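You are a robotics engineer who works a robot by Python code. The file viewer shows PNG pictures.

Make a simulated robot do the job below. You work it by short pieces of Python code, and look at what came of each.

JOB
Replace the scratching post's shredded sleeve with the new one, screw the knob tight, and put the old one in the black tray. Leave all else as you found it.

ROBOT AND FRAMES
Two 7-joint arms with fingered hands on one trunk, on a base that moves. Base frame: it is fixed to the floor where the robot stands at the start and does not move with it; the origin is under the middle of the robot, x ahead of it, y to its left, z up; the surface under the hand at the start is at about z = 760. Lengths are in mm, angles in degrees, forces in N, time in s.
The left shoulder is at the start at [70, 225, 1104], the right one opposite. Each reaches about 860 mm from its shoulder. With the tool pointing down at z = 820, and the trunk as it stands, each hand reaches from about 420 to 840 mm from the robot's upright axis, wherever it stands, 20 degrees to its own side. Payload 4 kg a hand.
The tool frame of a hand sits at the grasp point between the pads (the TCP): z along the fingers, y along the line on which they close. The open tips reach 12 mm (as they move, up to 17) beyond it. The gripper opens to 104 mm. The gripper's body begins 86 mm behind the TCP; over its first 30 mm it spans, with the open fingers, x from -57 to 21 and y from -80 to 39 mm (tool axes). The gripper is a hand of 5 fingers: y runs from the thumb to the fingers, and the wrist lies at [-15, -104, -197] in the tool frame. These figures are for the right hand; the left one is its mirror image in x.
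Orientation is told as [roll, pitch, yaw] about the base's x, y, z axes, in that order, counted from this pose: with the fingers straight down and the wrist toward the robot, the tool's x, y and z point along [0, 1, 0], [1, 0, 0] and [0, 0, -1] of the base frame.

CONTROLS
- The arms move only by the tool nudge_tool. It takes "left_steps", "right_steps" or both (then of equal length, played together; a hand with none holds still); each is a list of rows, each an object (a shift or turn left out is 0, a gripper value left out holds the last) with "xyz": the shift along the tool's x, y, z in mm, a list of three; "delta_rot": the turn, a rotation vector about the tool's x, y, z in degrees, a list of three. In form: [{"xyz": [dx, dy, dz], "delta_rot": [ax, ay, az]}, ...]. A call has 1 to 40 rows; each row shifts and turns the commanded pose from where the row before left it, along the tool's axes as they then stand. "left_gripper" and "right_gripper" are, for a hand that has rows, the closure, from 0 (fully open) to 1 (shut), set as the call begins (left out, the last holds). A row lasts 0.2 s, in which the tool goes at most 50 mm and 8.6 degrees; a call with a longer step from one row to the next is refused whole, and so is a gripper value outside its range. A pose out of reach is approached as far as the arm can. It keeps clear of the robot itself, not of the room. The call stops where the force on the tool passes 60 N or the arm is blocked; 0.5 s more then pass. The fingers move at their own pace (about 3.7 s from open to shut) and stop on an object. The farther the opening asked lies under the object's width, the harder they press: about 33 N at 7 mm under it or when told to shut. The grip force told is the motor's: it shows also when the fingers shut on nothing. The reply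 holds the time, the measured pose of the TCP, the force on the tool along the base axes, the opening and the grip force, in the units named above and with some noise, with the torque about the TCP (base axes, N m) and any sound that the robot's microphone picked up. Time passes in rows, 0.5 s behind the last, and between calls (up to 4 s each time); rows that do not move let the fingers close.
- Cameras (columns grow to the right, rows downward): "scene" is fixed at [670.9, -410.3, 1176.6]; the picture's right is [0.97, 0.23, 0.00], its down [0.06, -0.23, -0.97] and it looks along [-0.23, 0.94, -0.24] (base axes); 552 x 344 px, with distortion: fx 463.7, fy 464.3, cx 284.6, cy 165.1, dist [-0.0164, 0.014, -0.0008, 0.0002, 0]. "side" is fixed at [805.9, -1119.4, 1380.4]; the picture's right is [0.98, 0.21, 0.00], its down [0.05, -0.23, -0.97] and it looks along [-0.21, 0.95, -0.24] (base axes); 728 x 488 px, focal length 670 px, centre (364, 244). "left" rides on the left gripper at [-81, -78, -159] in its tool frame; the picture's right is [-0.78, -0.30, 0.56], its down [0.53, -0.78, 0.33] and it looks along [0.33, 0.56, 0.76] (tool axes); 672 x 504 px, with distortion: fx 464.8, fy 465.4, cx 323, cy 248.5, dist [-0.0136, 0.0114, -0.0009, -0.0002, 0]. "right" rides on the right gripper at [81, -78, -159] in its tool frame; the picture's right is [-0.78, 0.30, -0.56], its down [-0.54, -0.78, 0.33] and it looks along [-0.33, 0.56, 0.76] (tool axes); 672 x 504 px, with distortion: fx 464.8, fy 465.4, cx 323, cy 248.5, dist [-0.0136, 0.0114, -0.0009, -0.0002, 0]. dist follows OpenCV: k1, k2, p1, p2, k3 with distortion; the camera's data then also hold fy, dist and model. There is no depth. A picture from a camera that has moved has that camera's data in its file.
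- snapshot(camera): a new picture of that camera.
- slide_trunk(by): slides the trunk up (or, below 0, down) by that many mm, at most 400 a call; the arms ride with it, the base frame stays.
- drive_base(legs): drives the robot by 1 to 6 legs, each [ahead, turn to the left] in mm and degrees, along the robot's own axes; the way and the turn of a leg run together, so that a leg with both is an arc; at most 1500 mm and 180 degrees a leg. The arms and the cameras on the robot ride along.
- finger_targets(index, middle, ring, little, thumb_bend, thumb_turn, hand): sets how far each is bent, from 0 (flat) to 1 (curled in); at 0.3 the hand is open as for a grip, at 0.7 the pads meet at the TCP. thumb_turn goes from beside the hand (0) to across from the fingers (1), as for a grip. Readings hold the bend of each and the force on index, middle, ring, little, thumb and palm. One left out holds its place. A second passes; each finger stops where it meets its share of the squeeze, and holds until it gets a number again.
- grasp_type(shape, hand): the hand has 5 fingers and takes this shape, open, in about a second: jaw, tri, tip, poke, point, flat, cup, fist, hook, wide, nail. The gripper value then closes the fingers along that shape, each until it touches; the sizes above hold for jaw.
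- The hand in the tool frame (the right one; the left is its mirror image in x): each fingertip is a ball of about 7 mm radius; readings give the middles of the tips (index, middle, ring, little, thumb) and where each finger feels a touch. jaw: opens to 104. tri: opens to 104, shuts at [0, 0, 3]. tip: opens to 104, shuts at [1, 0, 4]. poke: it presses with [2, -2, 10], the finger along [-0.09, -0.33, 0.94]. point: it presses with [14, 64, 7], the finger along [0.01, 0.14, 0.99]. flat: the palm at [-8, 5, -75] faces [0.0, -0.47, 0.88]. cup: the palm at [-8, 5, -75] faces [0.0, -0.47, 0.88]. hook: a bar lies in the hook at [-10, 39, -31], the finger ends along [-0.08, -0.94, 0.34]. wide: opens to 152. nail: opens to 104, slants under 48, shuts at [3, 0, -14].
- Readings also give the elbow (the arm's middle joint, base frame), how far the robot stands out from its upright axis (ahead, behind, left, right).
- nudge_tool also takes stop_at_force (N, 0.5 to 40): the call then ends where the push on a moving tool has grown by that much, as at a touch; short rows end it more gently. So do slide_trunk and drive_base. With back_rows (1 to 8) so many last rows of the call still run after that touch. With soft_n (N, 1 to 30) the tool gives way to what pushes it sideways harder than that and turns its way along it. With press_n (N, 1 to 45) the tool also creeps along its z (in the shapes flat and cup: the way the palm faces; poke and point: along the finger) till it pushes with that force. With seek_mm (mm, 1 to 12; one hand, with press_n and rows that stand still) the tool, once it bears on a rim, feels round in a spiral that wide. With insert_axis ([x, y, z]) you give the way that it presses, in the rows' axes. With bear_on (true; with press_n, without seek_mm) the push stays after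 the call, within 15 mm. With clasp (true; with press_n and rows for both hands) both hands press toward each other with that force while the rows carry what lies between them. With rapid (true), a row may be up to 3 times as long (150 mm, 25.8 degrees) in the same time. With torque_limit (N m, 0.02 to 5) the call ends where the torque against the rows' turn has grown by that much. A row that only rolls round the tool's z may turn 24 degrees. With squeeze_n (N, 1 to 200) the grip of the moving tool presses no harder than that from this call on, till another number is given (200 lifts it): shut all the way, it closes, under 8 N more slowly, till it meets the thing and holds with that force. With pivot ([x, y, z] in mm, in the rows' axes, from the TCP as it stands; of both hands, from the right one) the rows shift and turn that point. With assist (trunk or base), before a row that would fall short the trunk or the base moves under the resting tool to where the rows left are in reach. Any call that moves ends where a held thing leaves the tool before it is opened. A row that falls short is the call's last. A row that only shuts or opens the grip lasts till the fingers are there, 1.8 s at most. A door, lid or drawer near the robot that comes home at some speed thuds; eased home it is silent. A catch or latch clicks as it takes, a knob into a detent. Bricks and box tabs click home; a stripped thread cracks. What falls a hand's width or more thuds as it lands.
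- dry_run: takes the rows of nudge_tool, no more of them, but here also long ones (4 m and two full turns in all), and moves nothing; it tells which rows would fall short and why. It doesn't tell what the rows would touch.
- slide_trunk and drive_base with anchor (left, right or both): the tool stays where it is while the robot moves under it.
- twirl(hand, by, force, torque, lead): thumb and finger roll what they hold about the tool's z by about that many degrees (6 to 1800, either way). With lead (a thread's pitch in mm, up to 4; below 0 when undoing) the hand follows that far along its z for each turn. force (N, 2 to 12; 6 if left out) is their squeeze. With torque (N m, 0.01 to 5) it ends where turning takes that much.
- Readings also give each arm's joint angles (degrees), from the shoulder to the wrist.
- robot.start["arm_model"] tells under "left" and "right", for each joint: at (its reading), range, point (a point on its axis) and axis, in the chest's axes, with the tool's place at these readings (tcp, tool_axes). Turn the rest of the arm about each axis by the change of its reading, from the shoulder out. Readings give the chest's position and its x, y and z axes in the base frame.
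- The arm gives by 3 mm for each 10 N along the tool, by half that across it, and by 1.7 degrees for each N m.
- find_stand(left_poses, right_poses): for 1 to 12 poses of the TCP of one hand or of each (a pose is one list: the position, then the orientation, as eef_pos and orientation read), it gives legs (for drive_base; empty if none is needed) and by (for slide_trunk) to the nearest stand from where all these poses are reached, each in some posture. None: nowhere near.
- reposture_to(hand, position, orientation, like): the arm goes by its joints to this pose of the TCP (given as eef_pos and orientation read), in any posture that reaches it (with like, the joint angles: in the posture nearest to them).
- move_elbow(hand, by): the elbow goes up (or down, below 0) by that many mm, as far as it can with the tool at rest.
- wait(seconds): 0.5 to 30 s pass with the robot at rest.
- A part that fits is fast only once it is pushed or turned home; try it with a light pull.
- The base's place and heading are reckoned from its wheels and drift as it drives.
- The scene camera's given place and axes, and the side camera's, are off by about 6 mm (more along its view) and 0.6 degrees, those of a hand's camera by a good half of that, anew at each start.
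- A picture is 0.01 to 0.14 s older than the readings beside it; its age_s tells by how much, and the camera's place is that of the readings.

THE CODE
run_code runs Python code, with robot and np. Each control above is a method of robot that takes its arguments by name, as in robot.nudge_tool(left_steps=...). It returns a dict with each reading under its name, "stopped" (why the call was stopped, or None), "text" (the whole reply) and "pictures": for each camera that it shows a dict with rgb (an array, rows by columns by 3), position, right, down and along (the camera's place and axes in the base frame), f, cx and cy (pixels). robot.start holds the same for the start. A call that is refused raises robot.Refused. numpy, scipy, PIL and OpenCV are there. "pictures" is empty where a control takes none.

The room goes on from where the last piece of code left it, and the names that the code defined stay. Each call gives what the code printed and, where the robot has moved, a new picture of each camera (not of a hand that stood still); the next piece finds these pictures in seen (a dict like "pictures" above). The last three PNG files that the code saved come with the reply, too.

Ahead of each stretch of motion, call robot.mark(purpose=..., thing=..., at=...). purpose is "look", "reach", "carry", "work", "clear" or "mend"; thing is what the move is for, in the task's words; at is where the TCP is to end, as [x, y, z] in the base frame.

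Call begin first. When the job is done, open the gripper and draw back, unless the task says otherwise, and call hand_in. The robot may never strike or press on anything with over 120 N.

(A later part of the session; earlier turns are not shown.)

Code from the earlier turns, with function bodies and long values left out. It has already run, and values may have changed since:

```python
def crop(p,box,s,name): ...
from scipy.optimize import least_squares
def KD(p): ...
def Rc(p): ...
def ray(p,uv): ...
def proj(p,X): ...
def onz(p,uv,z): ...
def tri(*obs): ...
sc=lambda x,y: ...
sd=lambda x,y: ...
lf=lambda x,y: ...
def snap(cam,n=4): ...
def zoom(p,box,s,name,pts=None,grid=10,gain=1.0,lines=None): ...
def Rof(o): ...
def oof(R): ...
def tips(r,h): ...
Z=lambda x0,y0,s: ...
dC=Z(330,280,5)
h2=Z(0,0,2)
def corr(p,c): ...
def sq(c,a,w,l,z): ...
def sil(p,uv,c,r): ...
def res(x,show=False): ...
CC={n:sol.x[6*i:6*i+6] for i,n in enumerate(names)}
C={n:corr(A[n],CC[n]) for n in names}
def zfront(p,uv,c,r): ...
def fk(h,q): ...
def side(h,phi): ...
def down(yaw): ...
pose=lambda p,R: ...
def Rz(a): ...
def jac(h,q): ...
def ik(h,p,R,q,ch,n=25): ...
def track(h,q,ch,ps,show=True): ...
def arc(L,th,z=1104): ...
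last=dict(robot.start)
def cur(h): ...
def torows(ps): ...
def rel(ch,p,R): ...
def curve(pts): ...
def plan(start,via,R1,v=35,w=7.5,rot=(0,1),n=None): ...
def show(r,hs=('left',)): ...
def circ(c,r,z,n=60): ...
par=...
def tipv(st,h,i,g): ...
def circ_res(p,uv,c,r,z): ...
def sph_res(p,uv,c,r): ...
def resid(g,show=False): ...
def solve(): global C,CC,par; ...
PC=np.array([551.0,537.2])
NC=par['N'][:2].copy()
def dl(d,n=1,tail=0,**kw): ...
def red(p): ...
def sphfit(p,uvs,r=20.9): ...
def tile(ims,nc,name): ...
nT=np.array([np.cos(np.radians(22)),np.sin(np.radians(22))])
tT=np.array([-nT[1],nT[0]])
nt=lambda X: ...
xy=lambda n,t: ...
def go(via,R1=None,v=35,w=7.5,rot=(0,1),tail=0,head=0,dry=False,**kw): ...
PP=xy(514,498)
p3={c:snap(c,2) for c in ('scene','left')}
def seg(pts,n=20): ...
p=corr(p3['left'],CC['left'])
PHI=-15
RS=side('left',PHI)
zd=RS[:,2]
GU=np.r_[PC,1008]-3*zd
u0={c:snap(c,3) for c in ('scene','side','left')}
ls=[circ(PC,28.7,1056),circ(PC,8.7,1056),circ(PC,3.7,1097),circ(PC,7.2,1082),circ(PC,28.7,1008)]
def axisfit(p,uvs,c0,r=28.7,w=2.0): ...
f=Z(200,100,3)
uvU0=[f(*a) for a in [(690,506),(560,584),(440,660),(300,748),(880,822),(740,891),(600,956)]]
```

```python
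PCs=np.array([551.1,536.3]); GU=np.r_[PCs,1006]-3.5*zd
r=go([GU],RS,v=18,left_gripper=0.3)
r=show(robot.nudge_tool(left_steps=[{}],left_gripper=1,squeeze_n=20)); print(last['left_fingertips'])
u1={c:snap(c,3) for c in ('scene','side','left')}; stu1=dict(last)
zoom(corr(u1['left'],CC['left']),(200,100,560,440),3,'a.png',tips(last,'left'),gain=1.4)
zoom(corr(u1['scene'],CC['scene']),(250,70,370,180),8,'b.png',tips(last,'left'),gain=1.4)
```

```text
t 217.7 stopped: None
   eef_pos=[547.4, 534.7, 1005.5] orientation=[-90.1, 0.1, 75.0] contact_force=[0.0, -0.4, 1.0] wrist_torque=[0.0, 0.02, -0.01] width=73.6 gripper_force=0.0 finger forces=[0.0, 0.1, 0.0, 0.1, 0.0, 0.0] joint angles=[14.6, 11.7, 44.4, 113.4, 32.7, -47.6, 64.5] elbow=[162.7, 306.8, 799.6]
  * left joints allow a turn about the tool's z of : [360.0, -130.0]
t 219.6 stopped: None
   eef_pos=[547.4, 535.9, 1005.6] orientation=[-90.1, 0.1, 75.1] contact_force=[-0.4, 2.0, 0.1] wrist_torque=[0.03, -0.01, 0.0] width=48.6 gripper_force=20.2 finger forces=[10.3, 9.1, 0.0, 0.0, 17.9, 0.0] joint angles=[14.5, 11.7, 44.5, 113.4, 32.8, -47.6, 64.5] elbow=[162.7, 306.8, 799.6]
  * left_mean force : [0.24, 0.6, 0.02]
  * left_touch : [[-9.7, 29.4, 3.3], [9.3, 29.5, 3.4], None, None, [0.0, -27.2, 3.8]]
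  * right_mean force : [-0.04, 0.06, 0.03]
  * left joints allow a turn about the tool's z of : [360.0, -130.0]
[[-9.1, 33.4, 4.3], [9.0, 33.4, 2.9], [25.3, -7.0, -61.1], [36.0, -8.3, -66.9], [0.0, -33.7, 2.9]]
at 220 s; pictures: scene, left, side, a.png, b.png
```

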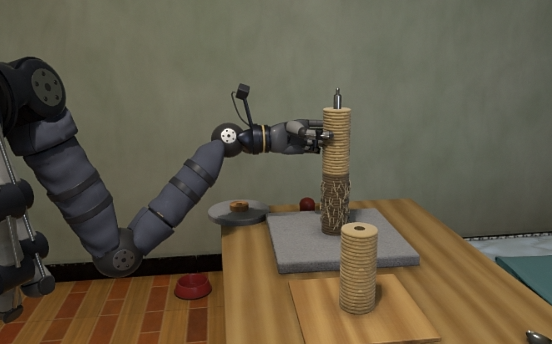

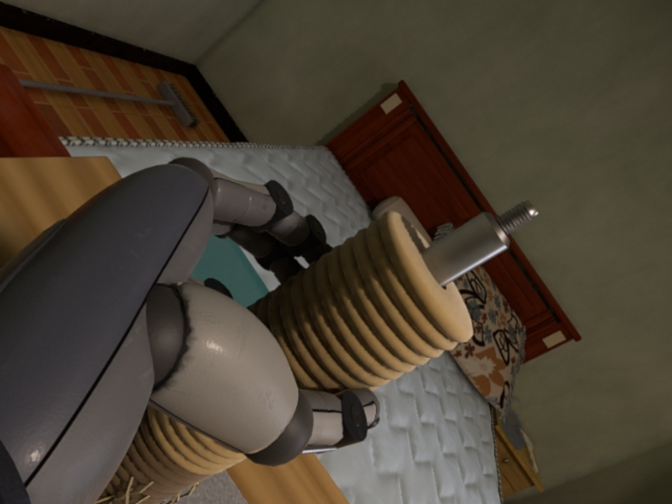

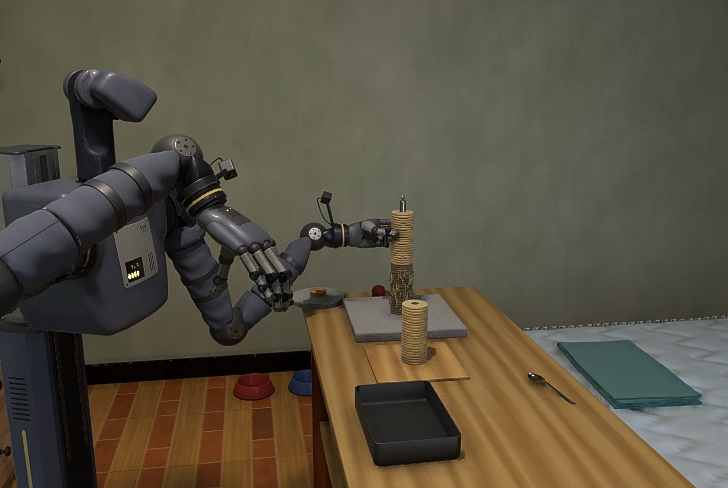

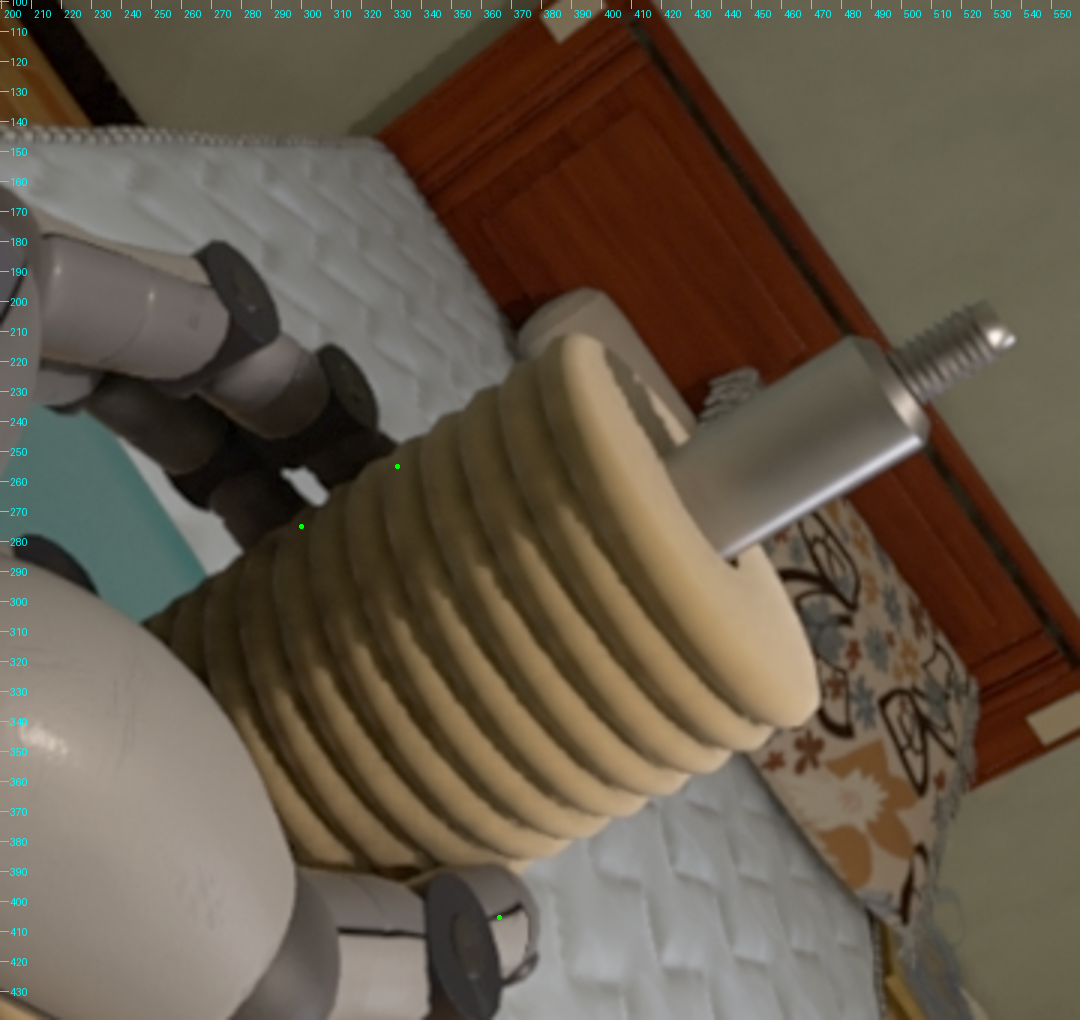

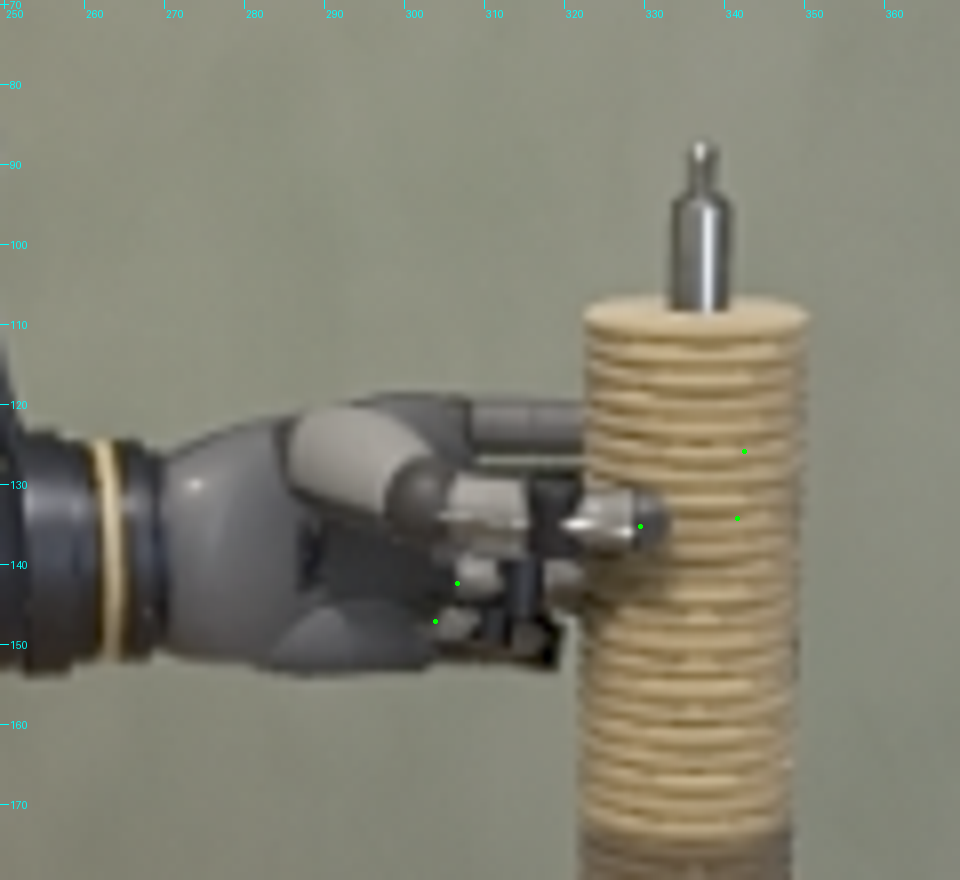

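```python
ba=par['ba'][0]; bl=lambda a,b: par['bc']+a*np.array([np.cos(ba),np.sin(ba)])+b*np.array([-np.sin(ba),np.cos(ba)])
UP=bl(-95,-95); print(UP)
robot.mark(purpose='carry',thing='upper sleeve',at=[*UP,869])
p_,_=cur('left')
r=go([p_+[0.3,0.8,192]],v=20)
u2={c:snap(c,3) for c in ('scene','side','left')}; stu2=dict(last)
zoom(corr(u2['left'],CC['left']),(60,150,500,504),3,'a.png',gain=1.4)
zoom(corr(u2['scene'],CC['scene']),(270,0,390,120),8,'b.png',tips(last,'left'),lines=[[[*PC,1000],[*PC,1300]]],gain=1.4)
```

```text
[493.76 415.01]
t 222.7 stopped: None
   eef_pos=[547.1, 536.7, 1198.0] orientation=[-90.0, 0.2, 74.7] contact_force=[0.2, 0.7, -1.2] wrist_torque=[0.03, 0.01, -0.01] width=47.9 gripper_force=20.2 finger forces=[10.3, 9.0, 0.0, 0.0, 19.2, 0.0] joint angles=[40.1, 27.9, 36.1, 115.0, 23.1, -75.7, 78.6] elbow=[269.0, 386.7, 895.2]
  * left_touch : [[-9.7, 27.8, 2.8], [9.0, 27.9, 2.7], None, None, [-0.3, -28.8, 4.1]]
  * left joints allow a turn about the tool's z of : [60.0, -100.0]
at 223 s; pictures: scene, left, side, a.png, b.png
```

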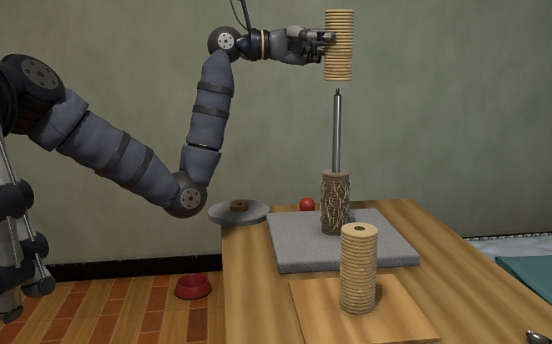

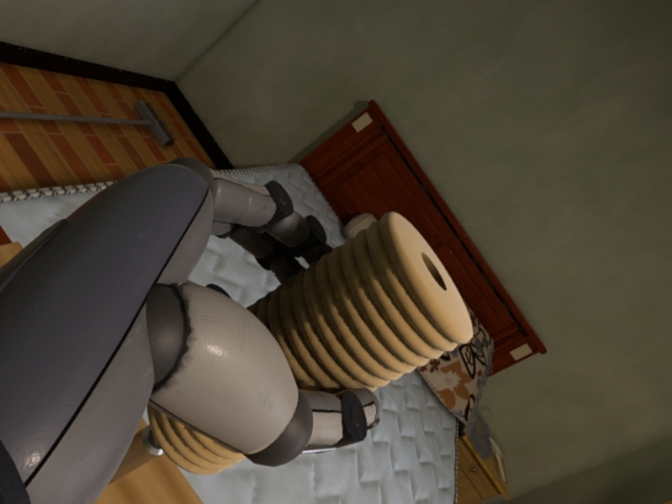

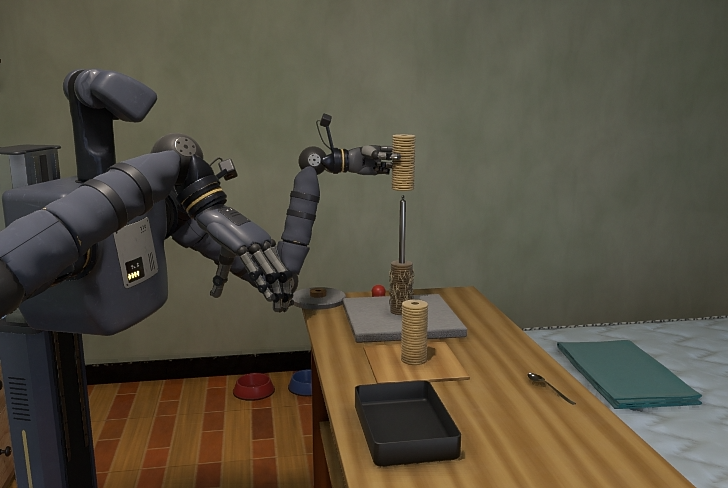

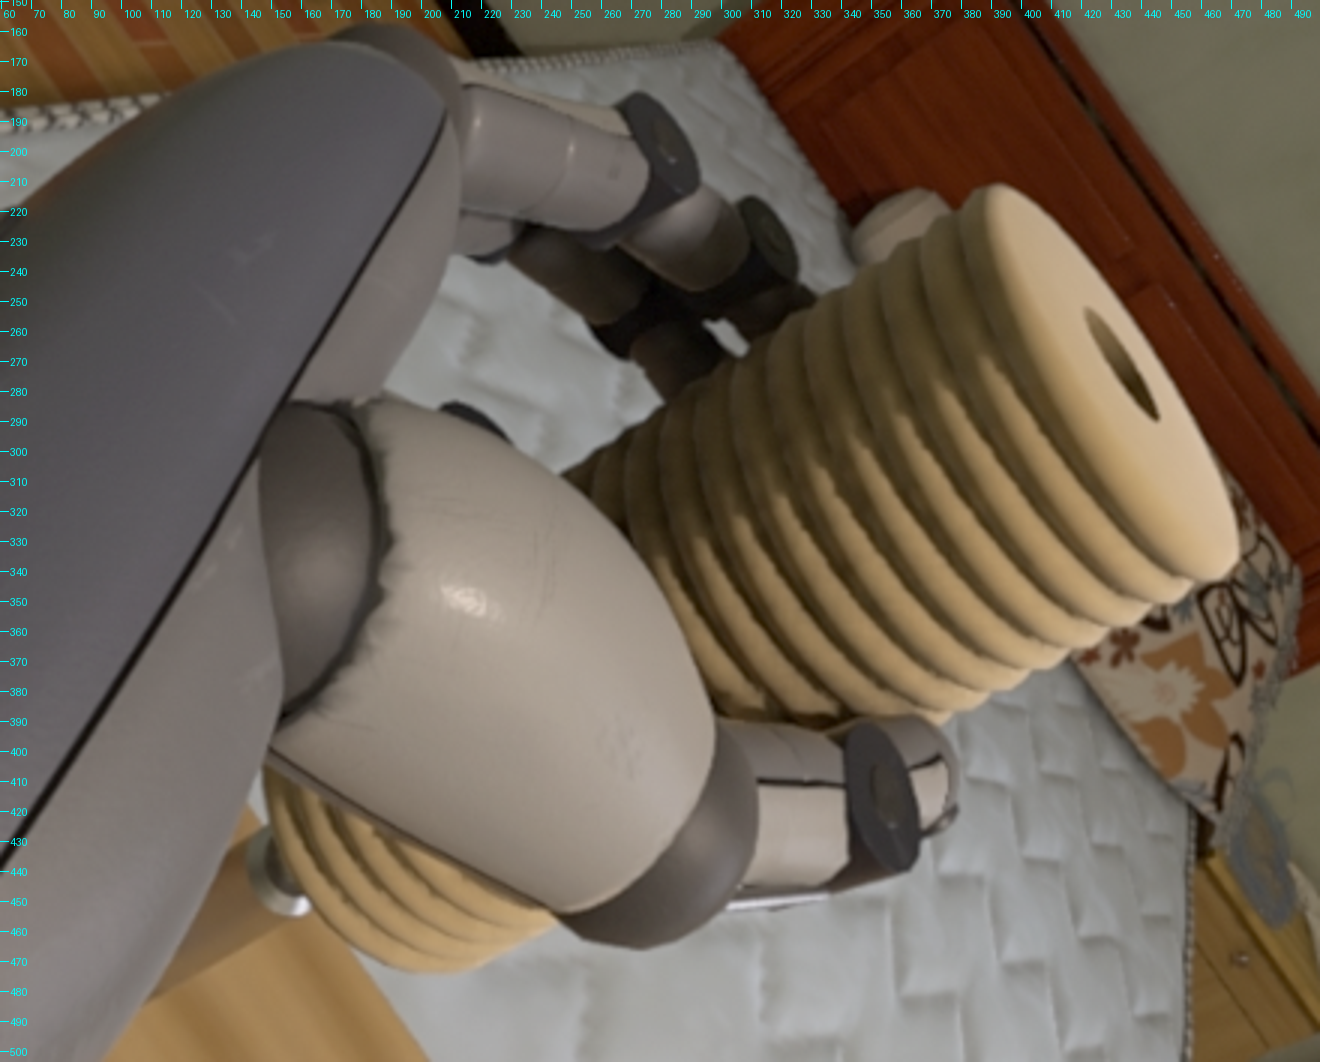

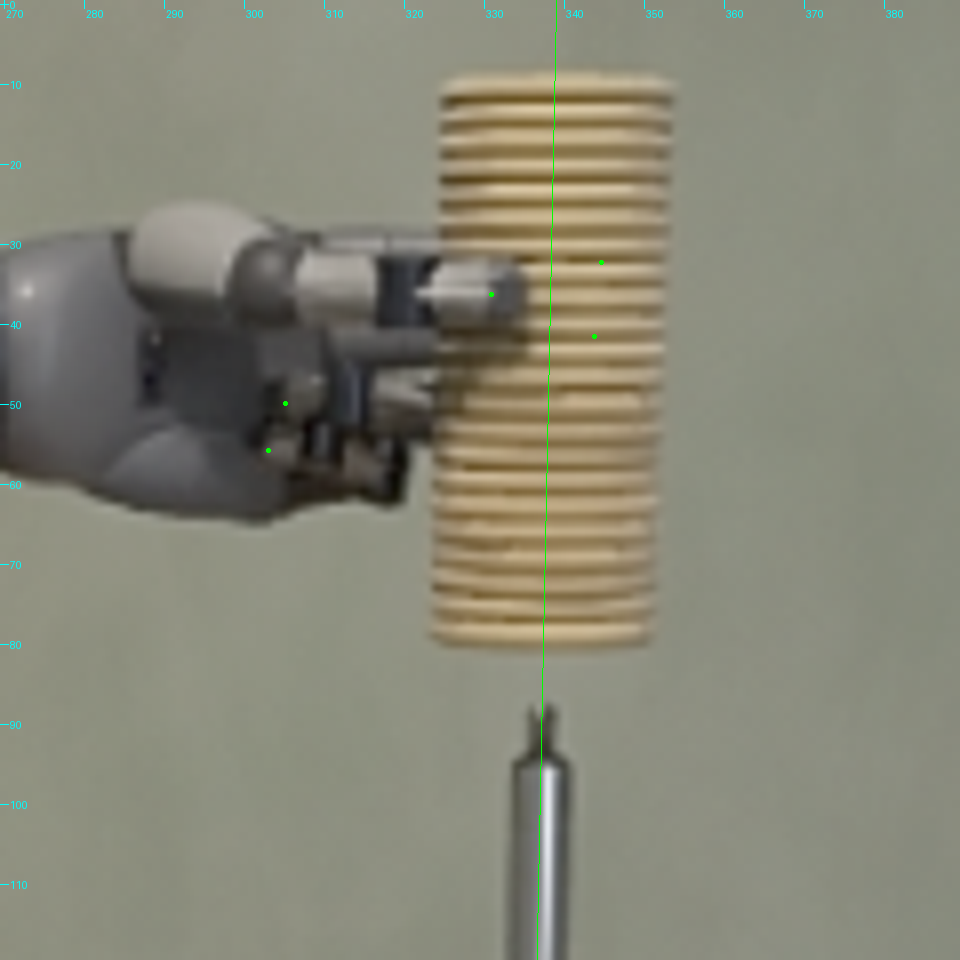

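```python
G=UP-3.5*zd[:2]
r=go([[*G,1205],[*G,1050],[*G,877]],RS,v=40)
r=dl([0,0,-16],5,stop_at_force=3); stUP=dict(last)
u3={c:snap(c,2) for c in ('scene','left')}
```

```text
t 225.8 stopped: None
   eef_pos=[488.4, 414.1, 875.9] orientation=[-90.1, 0.2, 74.9] contact_force=[-0.7, -0.3, -1.5] wrist_torque=[0.03, -0.02, -0.01] width=47.8 gripper_force=19.9 finger forces=[10.3, 8.9, 0.0, 0.0, 19.0, 0.1] joint angles=[-18.0, 6.1, 24.5, 122.2, 0.2, -18.1, 102.8] elbow=[-13.7, 270.8, 785.5]
  * left_touch : [[-8.5, 28.2, 2.9], [9.6, 27.8, 3.1], None, None, [-0.6, -28.2, 4.3]]
  * left joints allow a turn about the tool's z of : [310.0, -130.0]
t 227.1 stopped: stopped in row 4 (left hand): the force on the tool changed by as much as was asked; the commanded pose now lies on the row's line, as far along as the tool got
   eef_pos=[490.0, 414.5, 870.4] orientation=[-90.0, 0.2, 74.9] contact_force=[-1.9, -0.4, -0.1] wrist_torque=[0.01, 0.01, 0.01] width=47.4 gripper_force=20.3 finger forces=[10.3, 9.0, 0.1, 0.0, 19.3, 0.1] joint angles=[-18.0, 5.9, 24.5, 121.0, 0.3, -16.8, 102.4] elbow=[-13.0, 265.6, 785.5]
  * left_touch : [[-9.3, 29.3, 2.3], [8.7, 29.0, 2.3], None, None, [-1.0, -27.7, 3.6]]
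  * left joints allow a turn about the tool's z of : [310.0, -140.0]
  * stopped in row 4 (left hand) : the force on the tool changed by as much as was asked; the commanded pose now lies on the row's line, as far along as the tool got
at 227 s; pictures: scene, left, side
```

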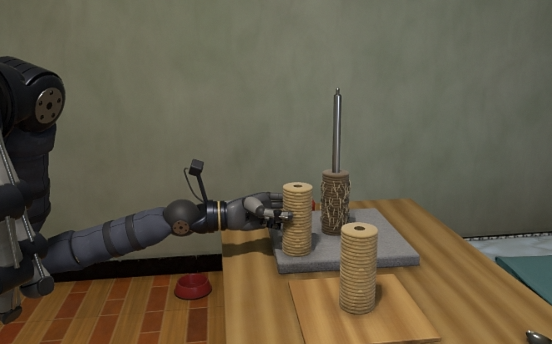

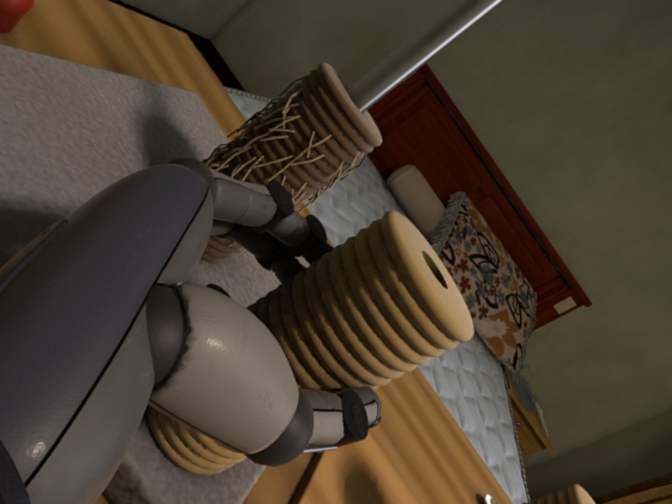

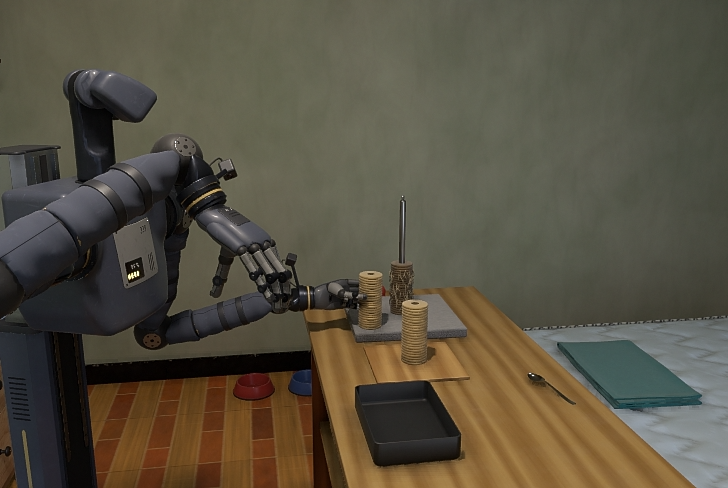

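```python
robot.mark(purpose='clear',thing='upper sleeve',at=list(cur('left')[0]-60*zd))
r=show(robot.nudge_tool(left_steps=[{}],left_gripper=0.25))
u4={c:snap(c,3) for c in ('scene','left')}; stu4=dict(last)
yd=RS[:,1]
GO=np.r_[PCs,871]-3.5*zd
robot.mark(purpose='reach',thing='shredded sleeve',at=list(GO))
p_,_=cur('left')
r=go([p_-75*zd,GO-98*zd,GO],RS,v=28)
o0={c:snap(c,2) for c in ('scene','left')}
r=show(robot.nudge_tool(left_steps=[{}],left_gripper=1,squeeze_n=20)); print(last['left_fingertips'])
o1={c:snap(c,3) for c in ('scene','side','left')}; sto1=dict(last)
```

```text
t 228.6 stopped: None
   eef_pos=[490.3, 414.5, 870.4] orientation=[-90.0, 0.2, 74.9] contact_force=[-0.7, -0.1, -0.4] wrist_torque=[0.02, -0.02, -0.01] width=81.6 gripper_force=0.0 finger forces=[0.1, 0.1, 0.0, 0.1, 0.0, 0.1] joint angles=[-18.0, 5.9, 24.4, 121.0, 0.3, -16.8, 102.4] elbow=[-13.0, 265.6, 785.5]
  * left_mean force : [-0.13, 0.27, 0.16]
  * right_mean force : [-0.12, 0.05, -0.08]
  * left joints allow a turn about the tool's z of : [310.0, -140.0]
t 231.5 stopped: None
   eef_pos=[546.7, 537.5, 870.5] orientation=[-90.0, -0.3, 75.1] contact_force=[-0.1, 0.8, -0.2] wrist_torque=[0.01, 0.02, -0.02] width=81.6 gripper_force=0.0 finger forces=[0.0, 0.0, 0.0, 0.1, 0.0, 0.0] joint angles=[-9.1, 26.8, 25.7, 99.1, 9.3, -11.4, 108.6] elbow=[40.5, 381.2, 811.7]
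  * left joints allow a turn about the tool's z of : [360.0, -160.0]
t 234.0 stopped: None
   eef_pos=[547.1, 537.6, 870.2] orientation=[-90.0, -0.2, 75.1] contact_force=[1.2, 0.2, 0.0] wrist_torque=[-0.03, -0.01, -0.05] width=48.4 gripper_force=19.8 finger forces=[10.6, 9.2, 0.0, 0.0, 18.9, 0.0] joint angles=[-9.2, 26.8, 25.7, 99.1, 9.5, -11.4, 108.6] elbow=[42.2, 383.5, 814.1]
  * left_mean force : [0.43, 0.21, 0.04]
  * left_touch : [[-8.7, 26.8, 2.7], [9.1, 26.1, 3.1], None, None, [0.3, -30.6, 4.7]]
  * right_mean force : [0.01, 0.09, 0.0]
  * left joints allow a turn about the tool's z of : [360.0, -160.0]
[[-9.3, 30.3, 5.1], [8.8, 29.5, 3.0], [25.0, -6.6, -60.6], [35.4, -8.2, -66.4], [-0.1, -34.5, 2.9]]
at 234 s; pictures: scene, left, side
```

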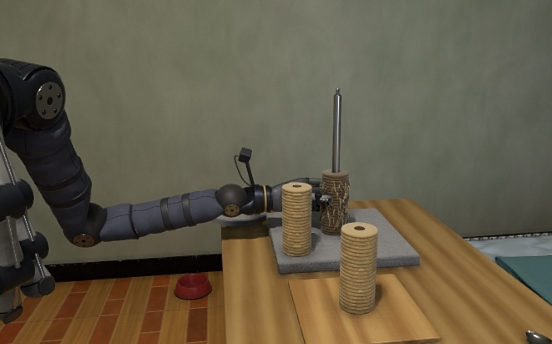

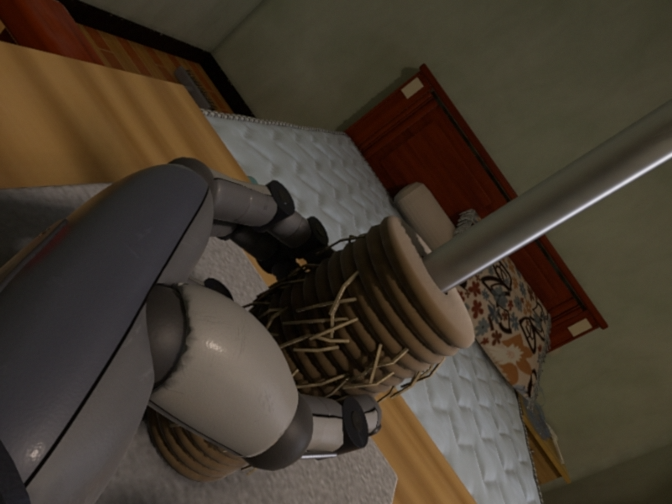

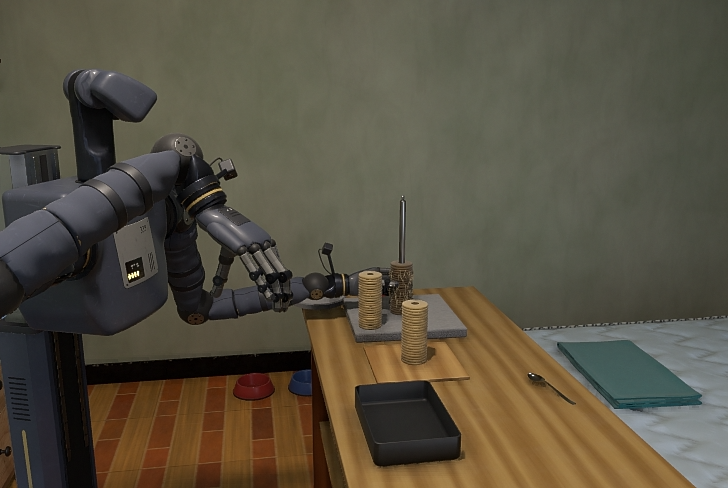

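```python
tc=np.array([onz(C['right'],h2(*a),805) for a in [(176,912),(236,545),(645,609)]]); print(tc,[onz(C['side'],dC(*a),805) for a in [(126,530),(494,503),(658,778),(226,820)]])
TC=(tc[0]+tc[2])[:2]/2; print(TC, np.degrees(np.arctan2(*(tc[1]-tc[0])[[1,0]])), np.linalg.norm(tc[1]-tc[0]), np.linalg.norm(tc[1]-tc[2]))
robot.mark(purpose='carry',thing='shredded sleeve',at=[*TC,795])
p_,_=cur('left')
r=go([p_+[0,0,328]],v=22)
o2={c:snap(c,3) for c in ('scene','side','left')}; sto2=dict(last)
RT=down(22); GT=TC-18*RT[:2,0]+10*tT
ps=go([[600,300,1215],[*GT,1050],[*GT,850]],RT,v=40,rot=(.08,.85),dry=True)
ch=(np.array([0,0,1104.]),np.eye(3))
q=track('left',last['left_joint angles'],ch,[(str(p.round()),p,R) for p,R in ps[2::3]]+[('end',[*GT,795],RT)])
```

```text
[[ 536.     38.79  805.  ]
 [ 676.09   95.35  805.  ]
 [ 761.8  -108.84  805.  ]] [array([539.12,  43.16, 805.  ]), array([675.87,  97.14, 805.  ]), array([ 754.53, -101.36,  805.  ]), array([ 618.64, -157.77,  805.  ])]
[648.9  -35.03] 21.985516483909862 151.08524361628727 221.4496410496256
t 238.0 stopped: None
   eef_pos=[548.2, 539.6, 1199.5] orientation=[-90.0, -0.3, 75.1] contact_force=[0.9, 1.1, -1.0] wrist_torque=[0.03, 0.0, 0.0] width=47.0 gripper_force=19.9 finger forces=[10.4, 9.1, 0.0, 0.1, 19.5, 0.0] joint angles=[11.1, 61.9, 29.0, 114.8, 30.5, -56.1, 118.8] elbow=[115.7, 520.6, 963.9]
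  * left_touch : [[-9.1, 25.7, 2.2], [9.1, 24.3, 3.3], None, None, [-1.6, -31.0, 4.2]]
  * left joints allow a turn about the tool's z of : [360.0, -100.0]
23 every row is in reach
left fingertips at the last pose, as now bent (base frame): [[683.0, -41.0, 847.0], [677.0, -24.0, 847.0], [639.0, -22.0, 917.0], [634.0, -11.0, 921.0], [619.0, -58.0, 848.0]]
   l [ 554.  514. 1201.] [ 29.  43.  26. 117.  25. -68. 101.] err 0.0 elbow [199. 457. 907.] wrist [ 336.  464. 1185.]
   l [ 576.  406. 1200.] [ 41.  38.  11. 123.  18. -84.  96.] err 0.0 elbow [255. 430. 923.] wrist [ 355.  376. 1212.]
   l [ 598.  292. 1186.] [ 58.  37. -13. 121.  20. -98.  95.] err 0.0 elbow [305. 421. 978.] wrist [ 383.  285. 1246.]
   l [ 618.  181. 1155.] [  76.   34.  -40.  113.   28. -104.   98.] err 0.0 elbow [ 347.  397. 1050.] wrist [ 422.  185. 1264.]
   l [ 634.   78. 1103.] [  92.   25.  -66.   98.   43. -101.  100.] err 0.0 elbow [ 377.  346. 1125.] wrist [ 470.   80. 1255.]
   l [ 646.   -1. 1018.] [ 97.  10. -82.  79.  54. -95.  92.] err 0.0 elbow [ 395.  264. 1147.] wrist [ 522.  -14. 1204.]
   l [651. -38. 908.] [ 88.   1. -87.  66.  50. -90.  86.] err 0.0 elbow [ 400.  209. 1095.] wrist [ 549.  -64. 1106.]
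   l [652. -42. 850.] [ 80.  -1. -84.  64.  41. -88.  86.] err 0.0 elbow [ 395.  202. 1047.] wrist [ 549.  -68. 1047.]
   l end [ 71.  -2. -80.  61.  32. -85.  85.] err 0.0 elbow [ 383.  194. 1002.] wrist [549. -68. 992.]
at 238 s; pictures: scene, left, side
```

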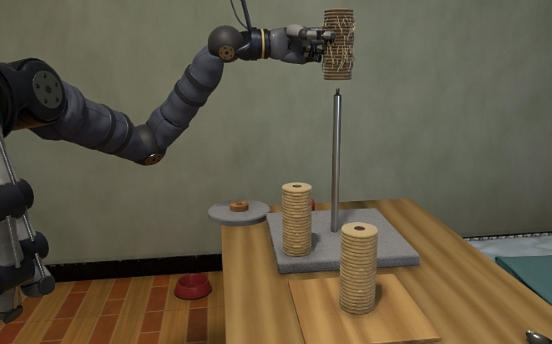

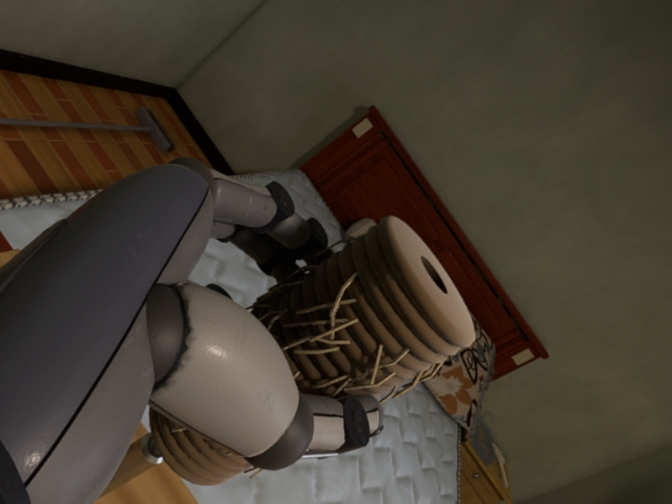

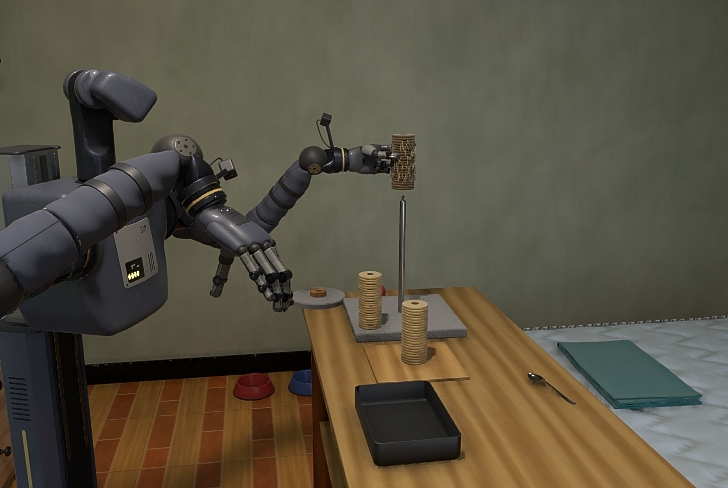

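```python
r=go([[600,300,1215],[*GT,1050],[*GT,810]],RT,v=40,rot=(.08,.8))
r=dl([0,0,-24],6,stop_at_force=3)
```

```text
t 243.2 stopped: None
   eef_pos=[651.9, -43.6, 811.6] orientation=[-0.5, 0.0, 21.9] contact_force=[-1.3, -0.5, -1.2] wrist_torque=[0.0, -0.02, -0.01] width=46.9 gripper_force=20.4 finger forces=[10.5, 8.9, 0.0, 0.1, 19.2, 0.1] joint angles=[75.1, -1.2, -83.6, 62.2, 36.7, -85.5, 86.6] elbow=[388.4, 198.5, 1018.9]
  * left_touch : [[-9.1, 24.2, 3.3], [9.1, 25.4, 2.7], None, None, [0.5, -30.4, 4.1]]
  * left joints allow a turn about the tool's z of : [120.0, -30.0]
t 244.8 stopped: stopped in row 6 (left hand): the force on the tool changed by as much as was asked; the commanded pose now lies on the row's line, as far along as the tool got
   eef_pos=[651.8, -44.6, 796.7] orientation=[-0.5, 0.0, 21.9] contact_force=[0.6, -0.4, -0.1] wrist_torque=[0.0, -0.04, -0.04] width=45.8 gripper_force=19.7 finger forces=[10.0, 10.1, 0.0, 0.1, 19.5, 0.0] joint angles=[73.6, -1.7, -84.0, 60.6, 35.5, -83.9, 86.8] elbow=[387.4, 194.3, 1009.8]
  * left_touch : [[-8.8, 24.9, 4.7], [8.5, 24.7, 4.0], None, None, [-0.2, -31.6, 4.5]]
  * left joints allow a turn about the tool's z of : [110.0, -30.0]
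  * stopped in row 6 (left hand) : the force on the tool changed by as much as was asked; the commanded pose now lies on the row's line, as far along as the tool got
at 245 s; pictures: scene, left, side
```

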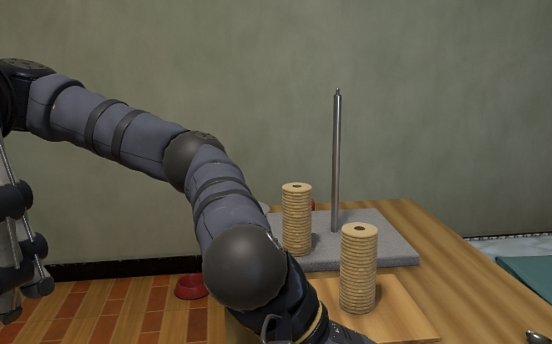

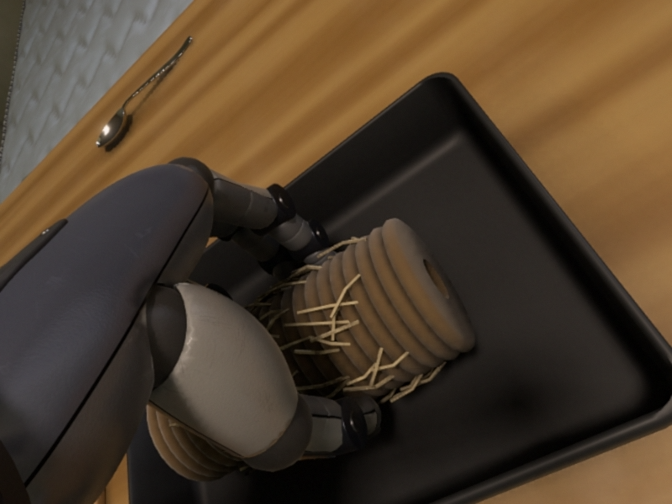

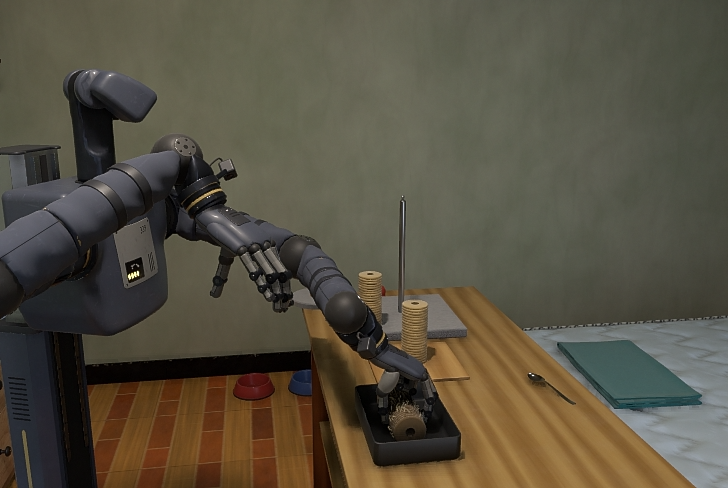

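```python
robot.mark(purpose='clear',thing='shredded sleeve',at=[*GT,860])
r=show(robot.nudge_tool(left_steps=[{}],left_gripper=0.28))
HS=np.array([[-9,48,4,9],[9,48,4,9],[-9,56,-35,11],[9,56,-35,11],[-9,35,-80,14],[15,35,-80,14],[42,28,-85,14],[25,12,-42,11],[42,10,-48,11],[0,-48,3,10],[0,-40,-50,13],[0,-30,-90,22],[15,-10,-115,42],[15,-65,-150,38],[15,-104,-197,42],[-81,-78,-159,25]],float)
def clear(ps,cyls):
    q=last['left_joint angles']
    for p,R in ps:
        q,e,pts=ik('left',p,R,q,ch,8)
        S_=np.vstack([np.c_[p+HS[:,:3]@R.T,HS[:,3]],np.c_[np.linspace(pts[3],pts[5],8),np.full(8,48)]])
        out=[]
        for c,r_,zt in cyls:
            dr=np.linalg.norm(S_[:,:2]-c,axis=1)-r_; dz=S_[:,2]-zt
            out.append(round((np.hypot(dr.clip(0),dz.clip(0))-S_[:,3]).min()))
        for c,hw,zt in [(TC,(76,111),806),(xy(735,0),(270,552),763),(par['bc'],(141,141),785),(PP,(81,81),791)]:
            l=np.abs(np.c_[(S_[:,:2]-c)@nT,(S_[:,:2]-c)@tT])-hw
            out.append(round((np.linalg.norm(np.c_[l,S_[:,2]-zt].clip(0),axis=1)-S_[:,3]).min()))
        print(p.round(),out,q.round(),round(e))
RN=side('left',-8); GN=np.r_[NC,854]-3.5*RN[:,2]
p_,_=cur('left')
via=[p_+[0,0,150],GN-150*RN[:,2]+[0,0,50],GN-55*RN[:,2]]
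ps=go(via,RN,rot=(.1,.9),dry=True,w=8.4)
clear(ps,[(NC,29,905),(UP,29,921)])
```

```text
t 246.3 stopped: None
   eef_pos=[653.0, -44.6, 796.0] orientation=[-0.3, -0.1, 21.8] contact_force=[-0.2, 0.0, 0.6] wrist_torque=[-0.06, 0.02, 0.02] width=77.8 gripper_force=0.0 finger forces=[0.0, 0.0, 0.0, 0.0, 0.1, 0.1] joint angles=[73.6, -1.6, -84.0, 60.8, 35.5, -84.0, 86.8] elbow=[383.8, 194.5, 1014.2]
  * left_mean force : [0.08, 0.02, 0.01]
  * right_mean force : [0.04, -0.43, 0.01]
  * left joints allow a turn about the tool's z of : [110.0, -30.0]
19 every row is in reach
left fingertips at the last pose, as now bent (base frame): [[573.0, 322.0, 863.0], [573.0, 322.0, 845.0], [506.0, 278.0, 829.0], [499.0, 278.0, 817.0], [560.0, 232.0, 854.0]]
[653. -45. 796.] [188, 187, -10, 20, 241, 392] [ 73.  -2. -83.  60.  35. -84.  86.] 0
[653. -45. 801.] [189, 186, -10, 25, 241, 392] [ 73.  -2. -82.  61.  34. -85.  86.] 0
[653. -44. 816.] [190, 186, -3, 40, 244, 393] [ 74.  -1. -81.  62.  34. -87.  85.] 0
[650. -40. 841.] [191, 183, 22, 65, 247, 394] [ 76.  -0. -79.  65.  36. -89.  84.] 0
[645. -30. 869.] [187, 162, 48, 91, 236, 374] [ 76.   5. -78.  75.  33. -92.  92.] 0
[636. -14. 893.] [184, 140, 69, 112, 222, 348] [ 75.  10. -77.  85.  30. -95. 100.] 0
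[624.   8. 910.] [170, 119, 84, 127, 209, 318] [ 74.  15. -75.  95.  25. -97. 107.] 0
[611.  33. 921.] [150, 103, 93, 136, 195, 284] [ 70.  21. -74. 105.  19. -99. 114.] 0
[597.  59. 926.] [129, 94, 98, 141, 181, 248] [  66.   26.  -72.  113.   12. -101.  119.] 0
[582.  86. 928.] [104, 99, 99, 142, 168, 210] [  60.   30.  -69.  120.    4. -101.  124.] 0
[568. 113. 926.] [84, 120, 102, 128, 161, 171] [  52.   34.  -66.  125.   -6. -101.  128.] 0
[553. 139. 923.] [63, 148, 109, 112, 165, 136] [ 42.  37. -62. 129. -16. -99. 132.] 0
[540. 166. 919.] [49, 143, 122, 110, 171, 114] [ 32.  39. -57. 132. -26. -95. 137.] 0
[529. 194. 913.] [45, 119, 137, 117, 144, 111] [ 21.  40. -50. 132. -35. -90. 142.] 0
[520. 222. 906.] [48, 90, 155, 102, 117, 129] [ 11.  39. -43. 131. -44. -83. 150.] 0
[517. 250. 895.] [57, 63, 173, 84, 89, 157] [  3.  37. -36. 128. -52. -77. 159.] 0
[528. 272. 879.] [60, 43, 181, 59, 57, 185] [ -2.  31. -29. 122. -59. -70. 167.] 0
[547. 279. 864.] [48, 40, 175, 44, 37, 197] [ -2.  27. -25. 117. -61. -63. 167.] 0
[560. 279. 856.] [38, 46, 167, 36, 32, 213] [ -2.  22. -22. 113. -62. -58. 166.] 0
[565. 278. 854.] [34, 48, 165, 34, 32, 228] [ -3.  19. -19. 112. -64. -54. 164.] 0
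at 246 s; pictures: scene, left, side
```

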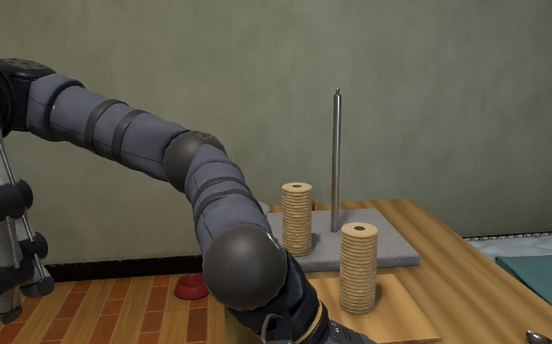

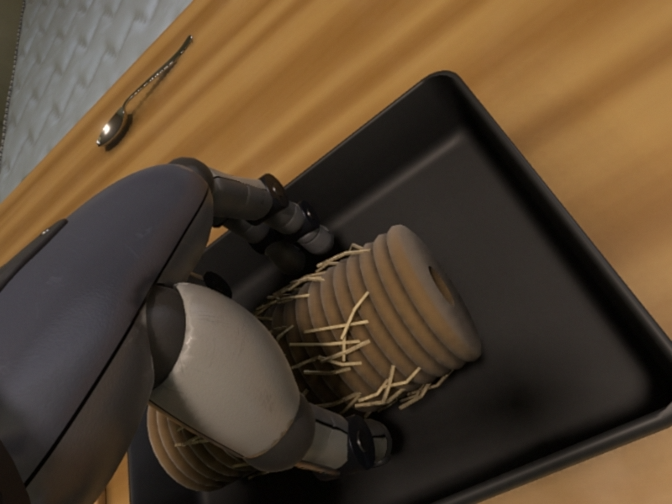

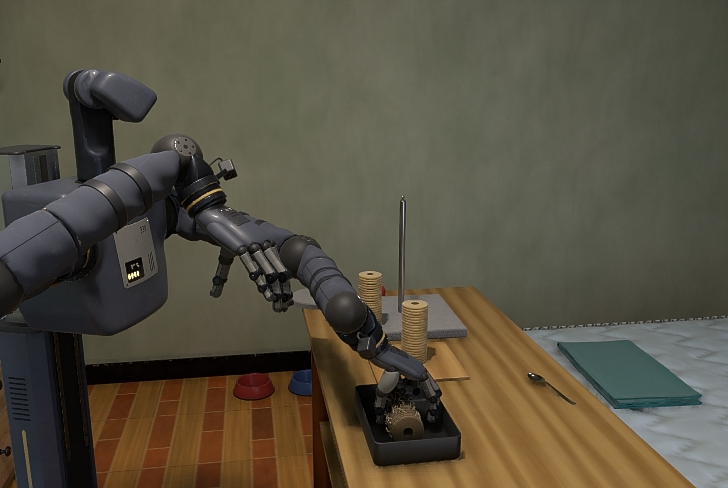

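```python
RN=side('left',3); GN=np.r_[NC,854]-3.5*RN[:,2]
via=[p_+[0,0,150],GN-150*RN[:,2]+[0,0,50],GN-55*RN[:,2]]
ps=plan(cur('left'),via,RN,rot=(.1,.9),w=8.4)
print(robot.dry_run(left_steps=torows(ps+[(GN,RN),(GN+[0,0,200],RN),(np.array([547,537,1198.]),RS),(np.array([547,537,870.]),RS)]))['text'])
clear(ps[8::2]+[(GN,RN)],[(NC,29,905),(UP,29,921)])
```

```text
every row is in reach
left fingertips at the last pose, as now bent (base frame): [[560.0, 579.0, 879.0], [560.0, 579.0, 861.0], [488.0, 544.0, 845.0], [481.0, 545.0, 833.0], [535.0, 491.0, 870.0]]
[602.  41. 925.] [147, 106, 95, 138, 204, 292] [  73.   21.  -80.  108.   16. -104.  124.] 0
[573.  89. 927.] [106, 95, 97, 139, 177, 232] [  64.   28.  -79.  120.    0. -110.  135.] 0
[545. 137. 921.] [70, 121, 104, 126, 160, 170] [  52.   33.  -76.  126.  -19. -112.  144.] 0
[523. 187. 910.] [59, 128, 128, 107, 156, 123] [  37.   37.  -70.  128.  -38. -110.  153.] 0
[518. 238. 890.] [63, 81, 157, 79, 105, 115] [  23.   38.  -60.  122.  -51. -104.  167.] 0
[548. 265. 863.] [47, 58, 158, 43, 61, 141] [ 15.  32. -47. 112. -58. -92. 172.] 5
[564. 267. 854.] [34, 59, 152, 34, 55, 166] [ 11.  27. -40. 108. -61. -84. 172.] 0
[619. 270. 854.] [7, 79, 115, 29, 69, 185] [ 16.  20. -35.  98. -62. -76. 170.] 0
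at 246 s; pictures: scene, side
```

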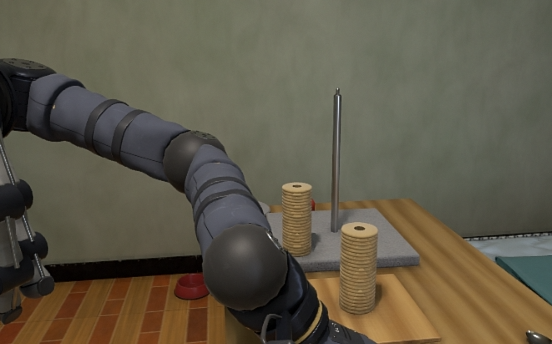

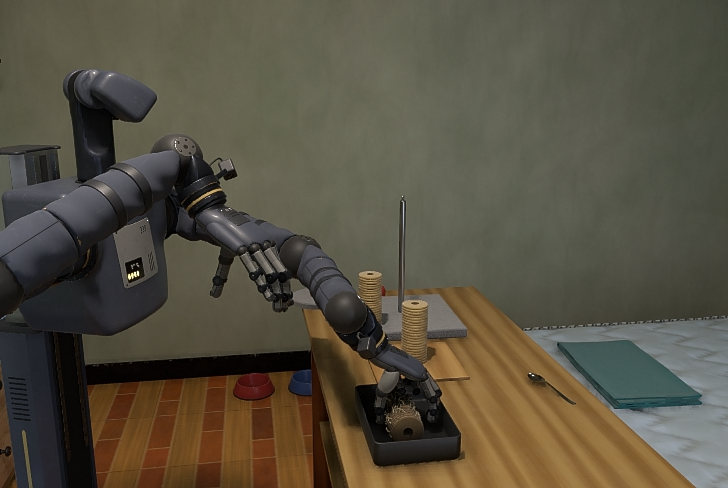

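```python
RN=side('left',-10); GN=np.r_[NC,854]-3.5*RN[:,2]
via=[p_+[0,0,150],GN-140*RN[:,2]+[0,0,50],GN-55*RN[:,2]]
robot.mark(purpose='reach',thing='new sleeve',at=list(GN))
r=go(via,RN,rot=(.1,.9),w=8.4)
n0={c:snap(c,3) for c in ('scene','side','left')}; stn0=dict(last)
zoom(corr(n0['left'],CC['left']),(200,140,560,480),3,'a.png',lines=[circ(NC,28.7,903),circ(NC,28.7,854)],gain=1.4)
```

```text
t 250.6 stopped: None
   eef_pos=[562.3, 279.7, 852.6] orientation=[-89.9, 0.0, 80.5] contact_force=[-0.7, 0.1, 0.4] wrist_torque=[0.0, 0.03, -0.03] width=77.8 gripper_force=0.1 finger forces=[0.0, 0.1, 0.0, 0.0, 0.0, 0.0] joint angles=[1.2, 29.9, -28.2, 113.2, -58.7, -63.1, 170.8] elbow=[91.7, 380.4, 814.6]
  * left joints allow a turn about the tool's z of : [270.0, -130.0]
at 251 s; pictures: scene, left, side, a.png
```

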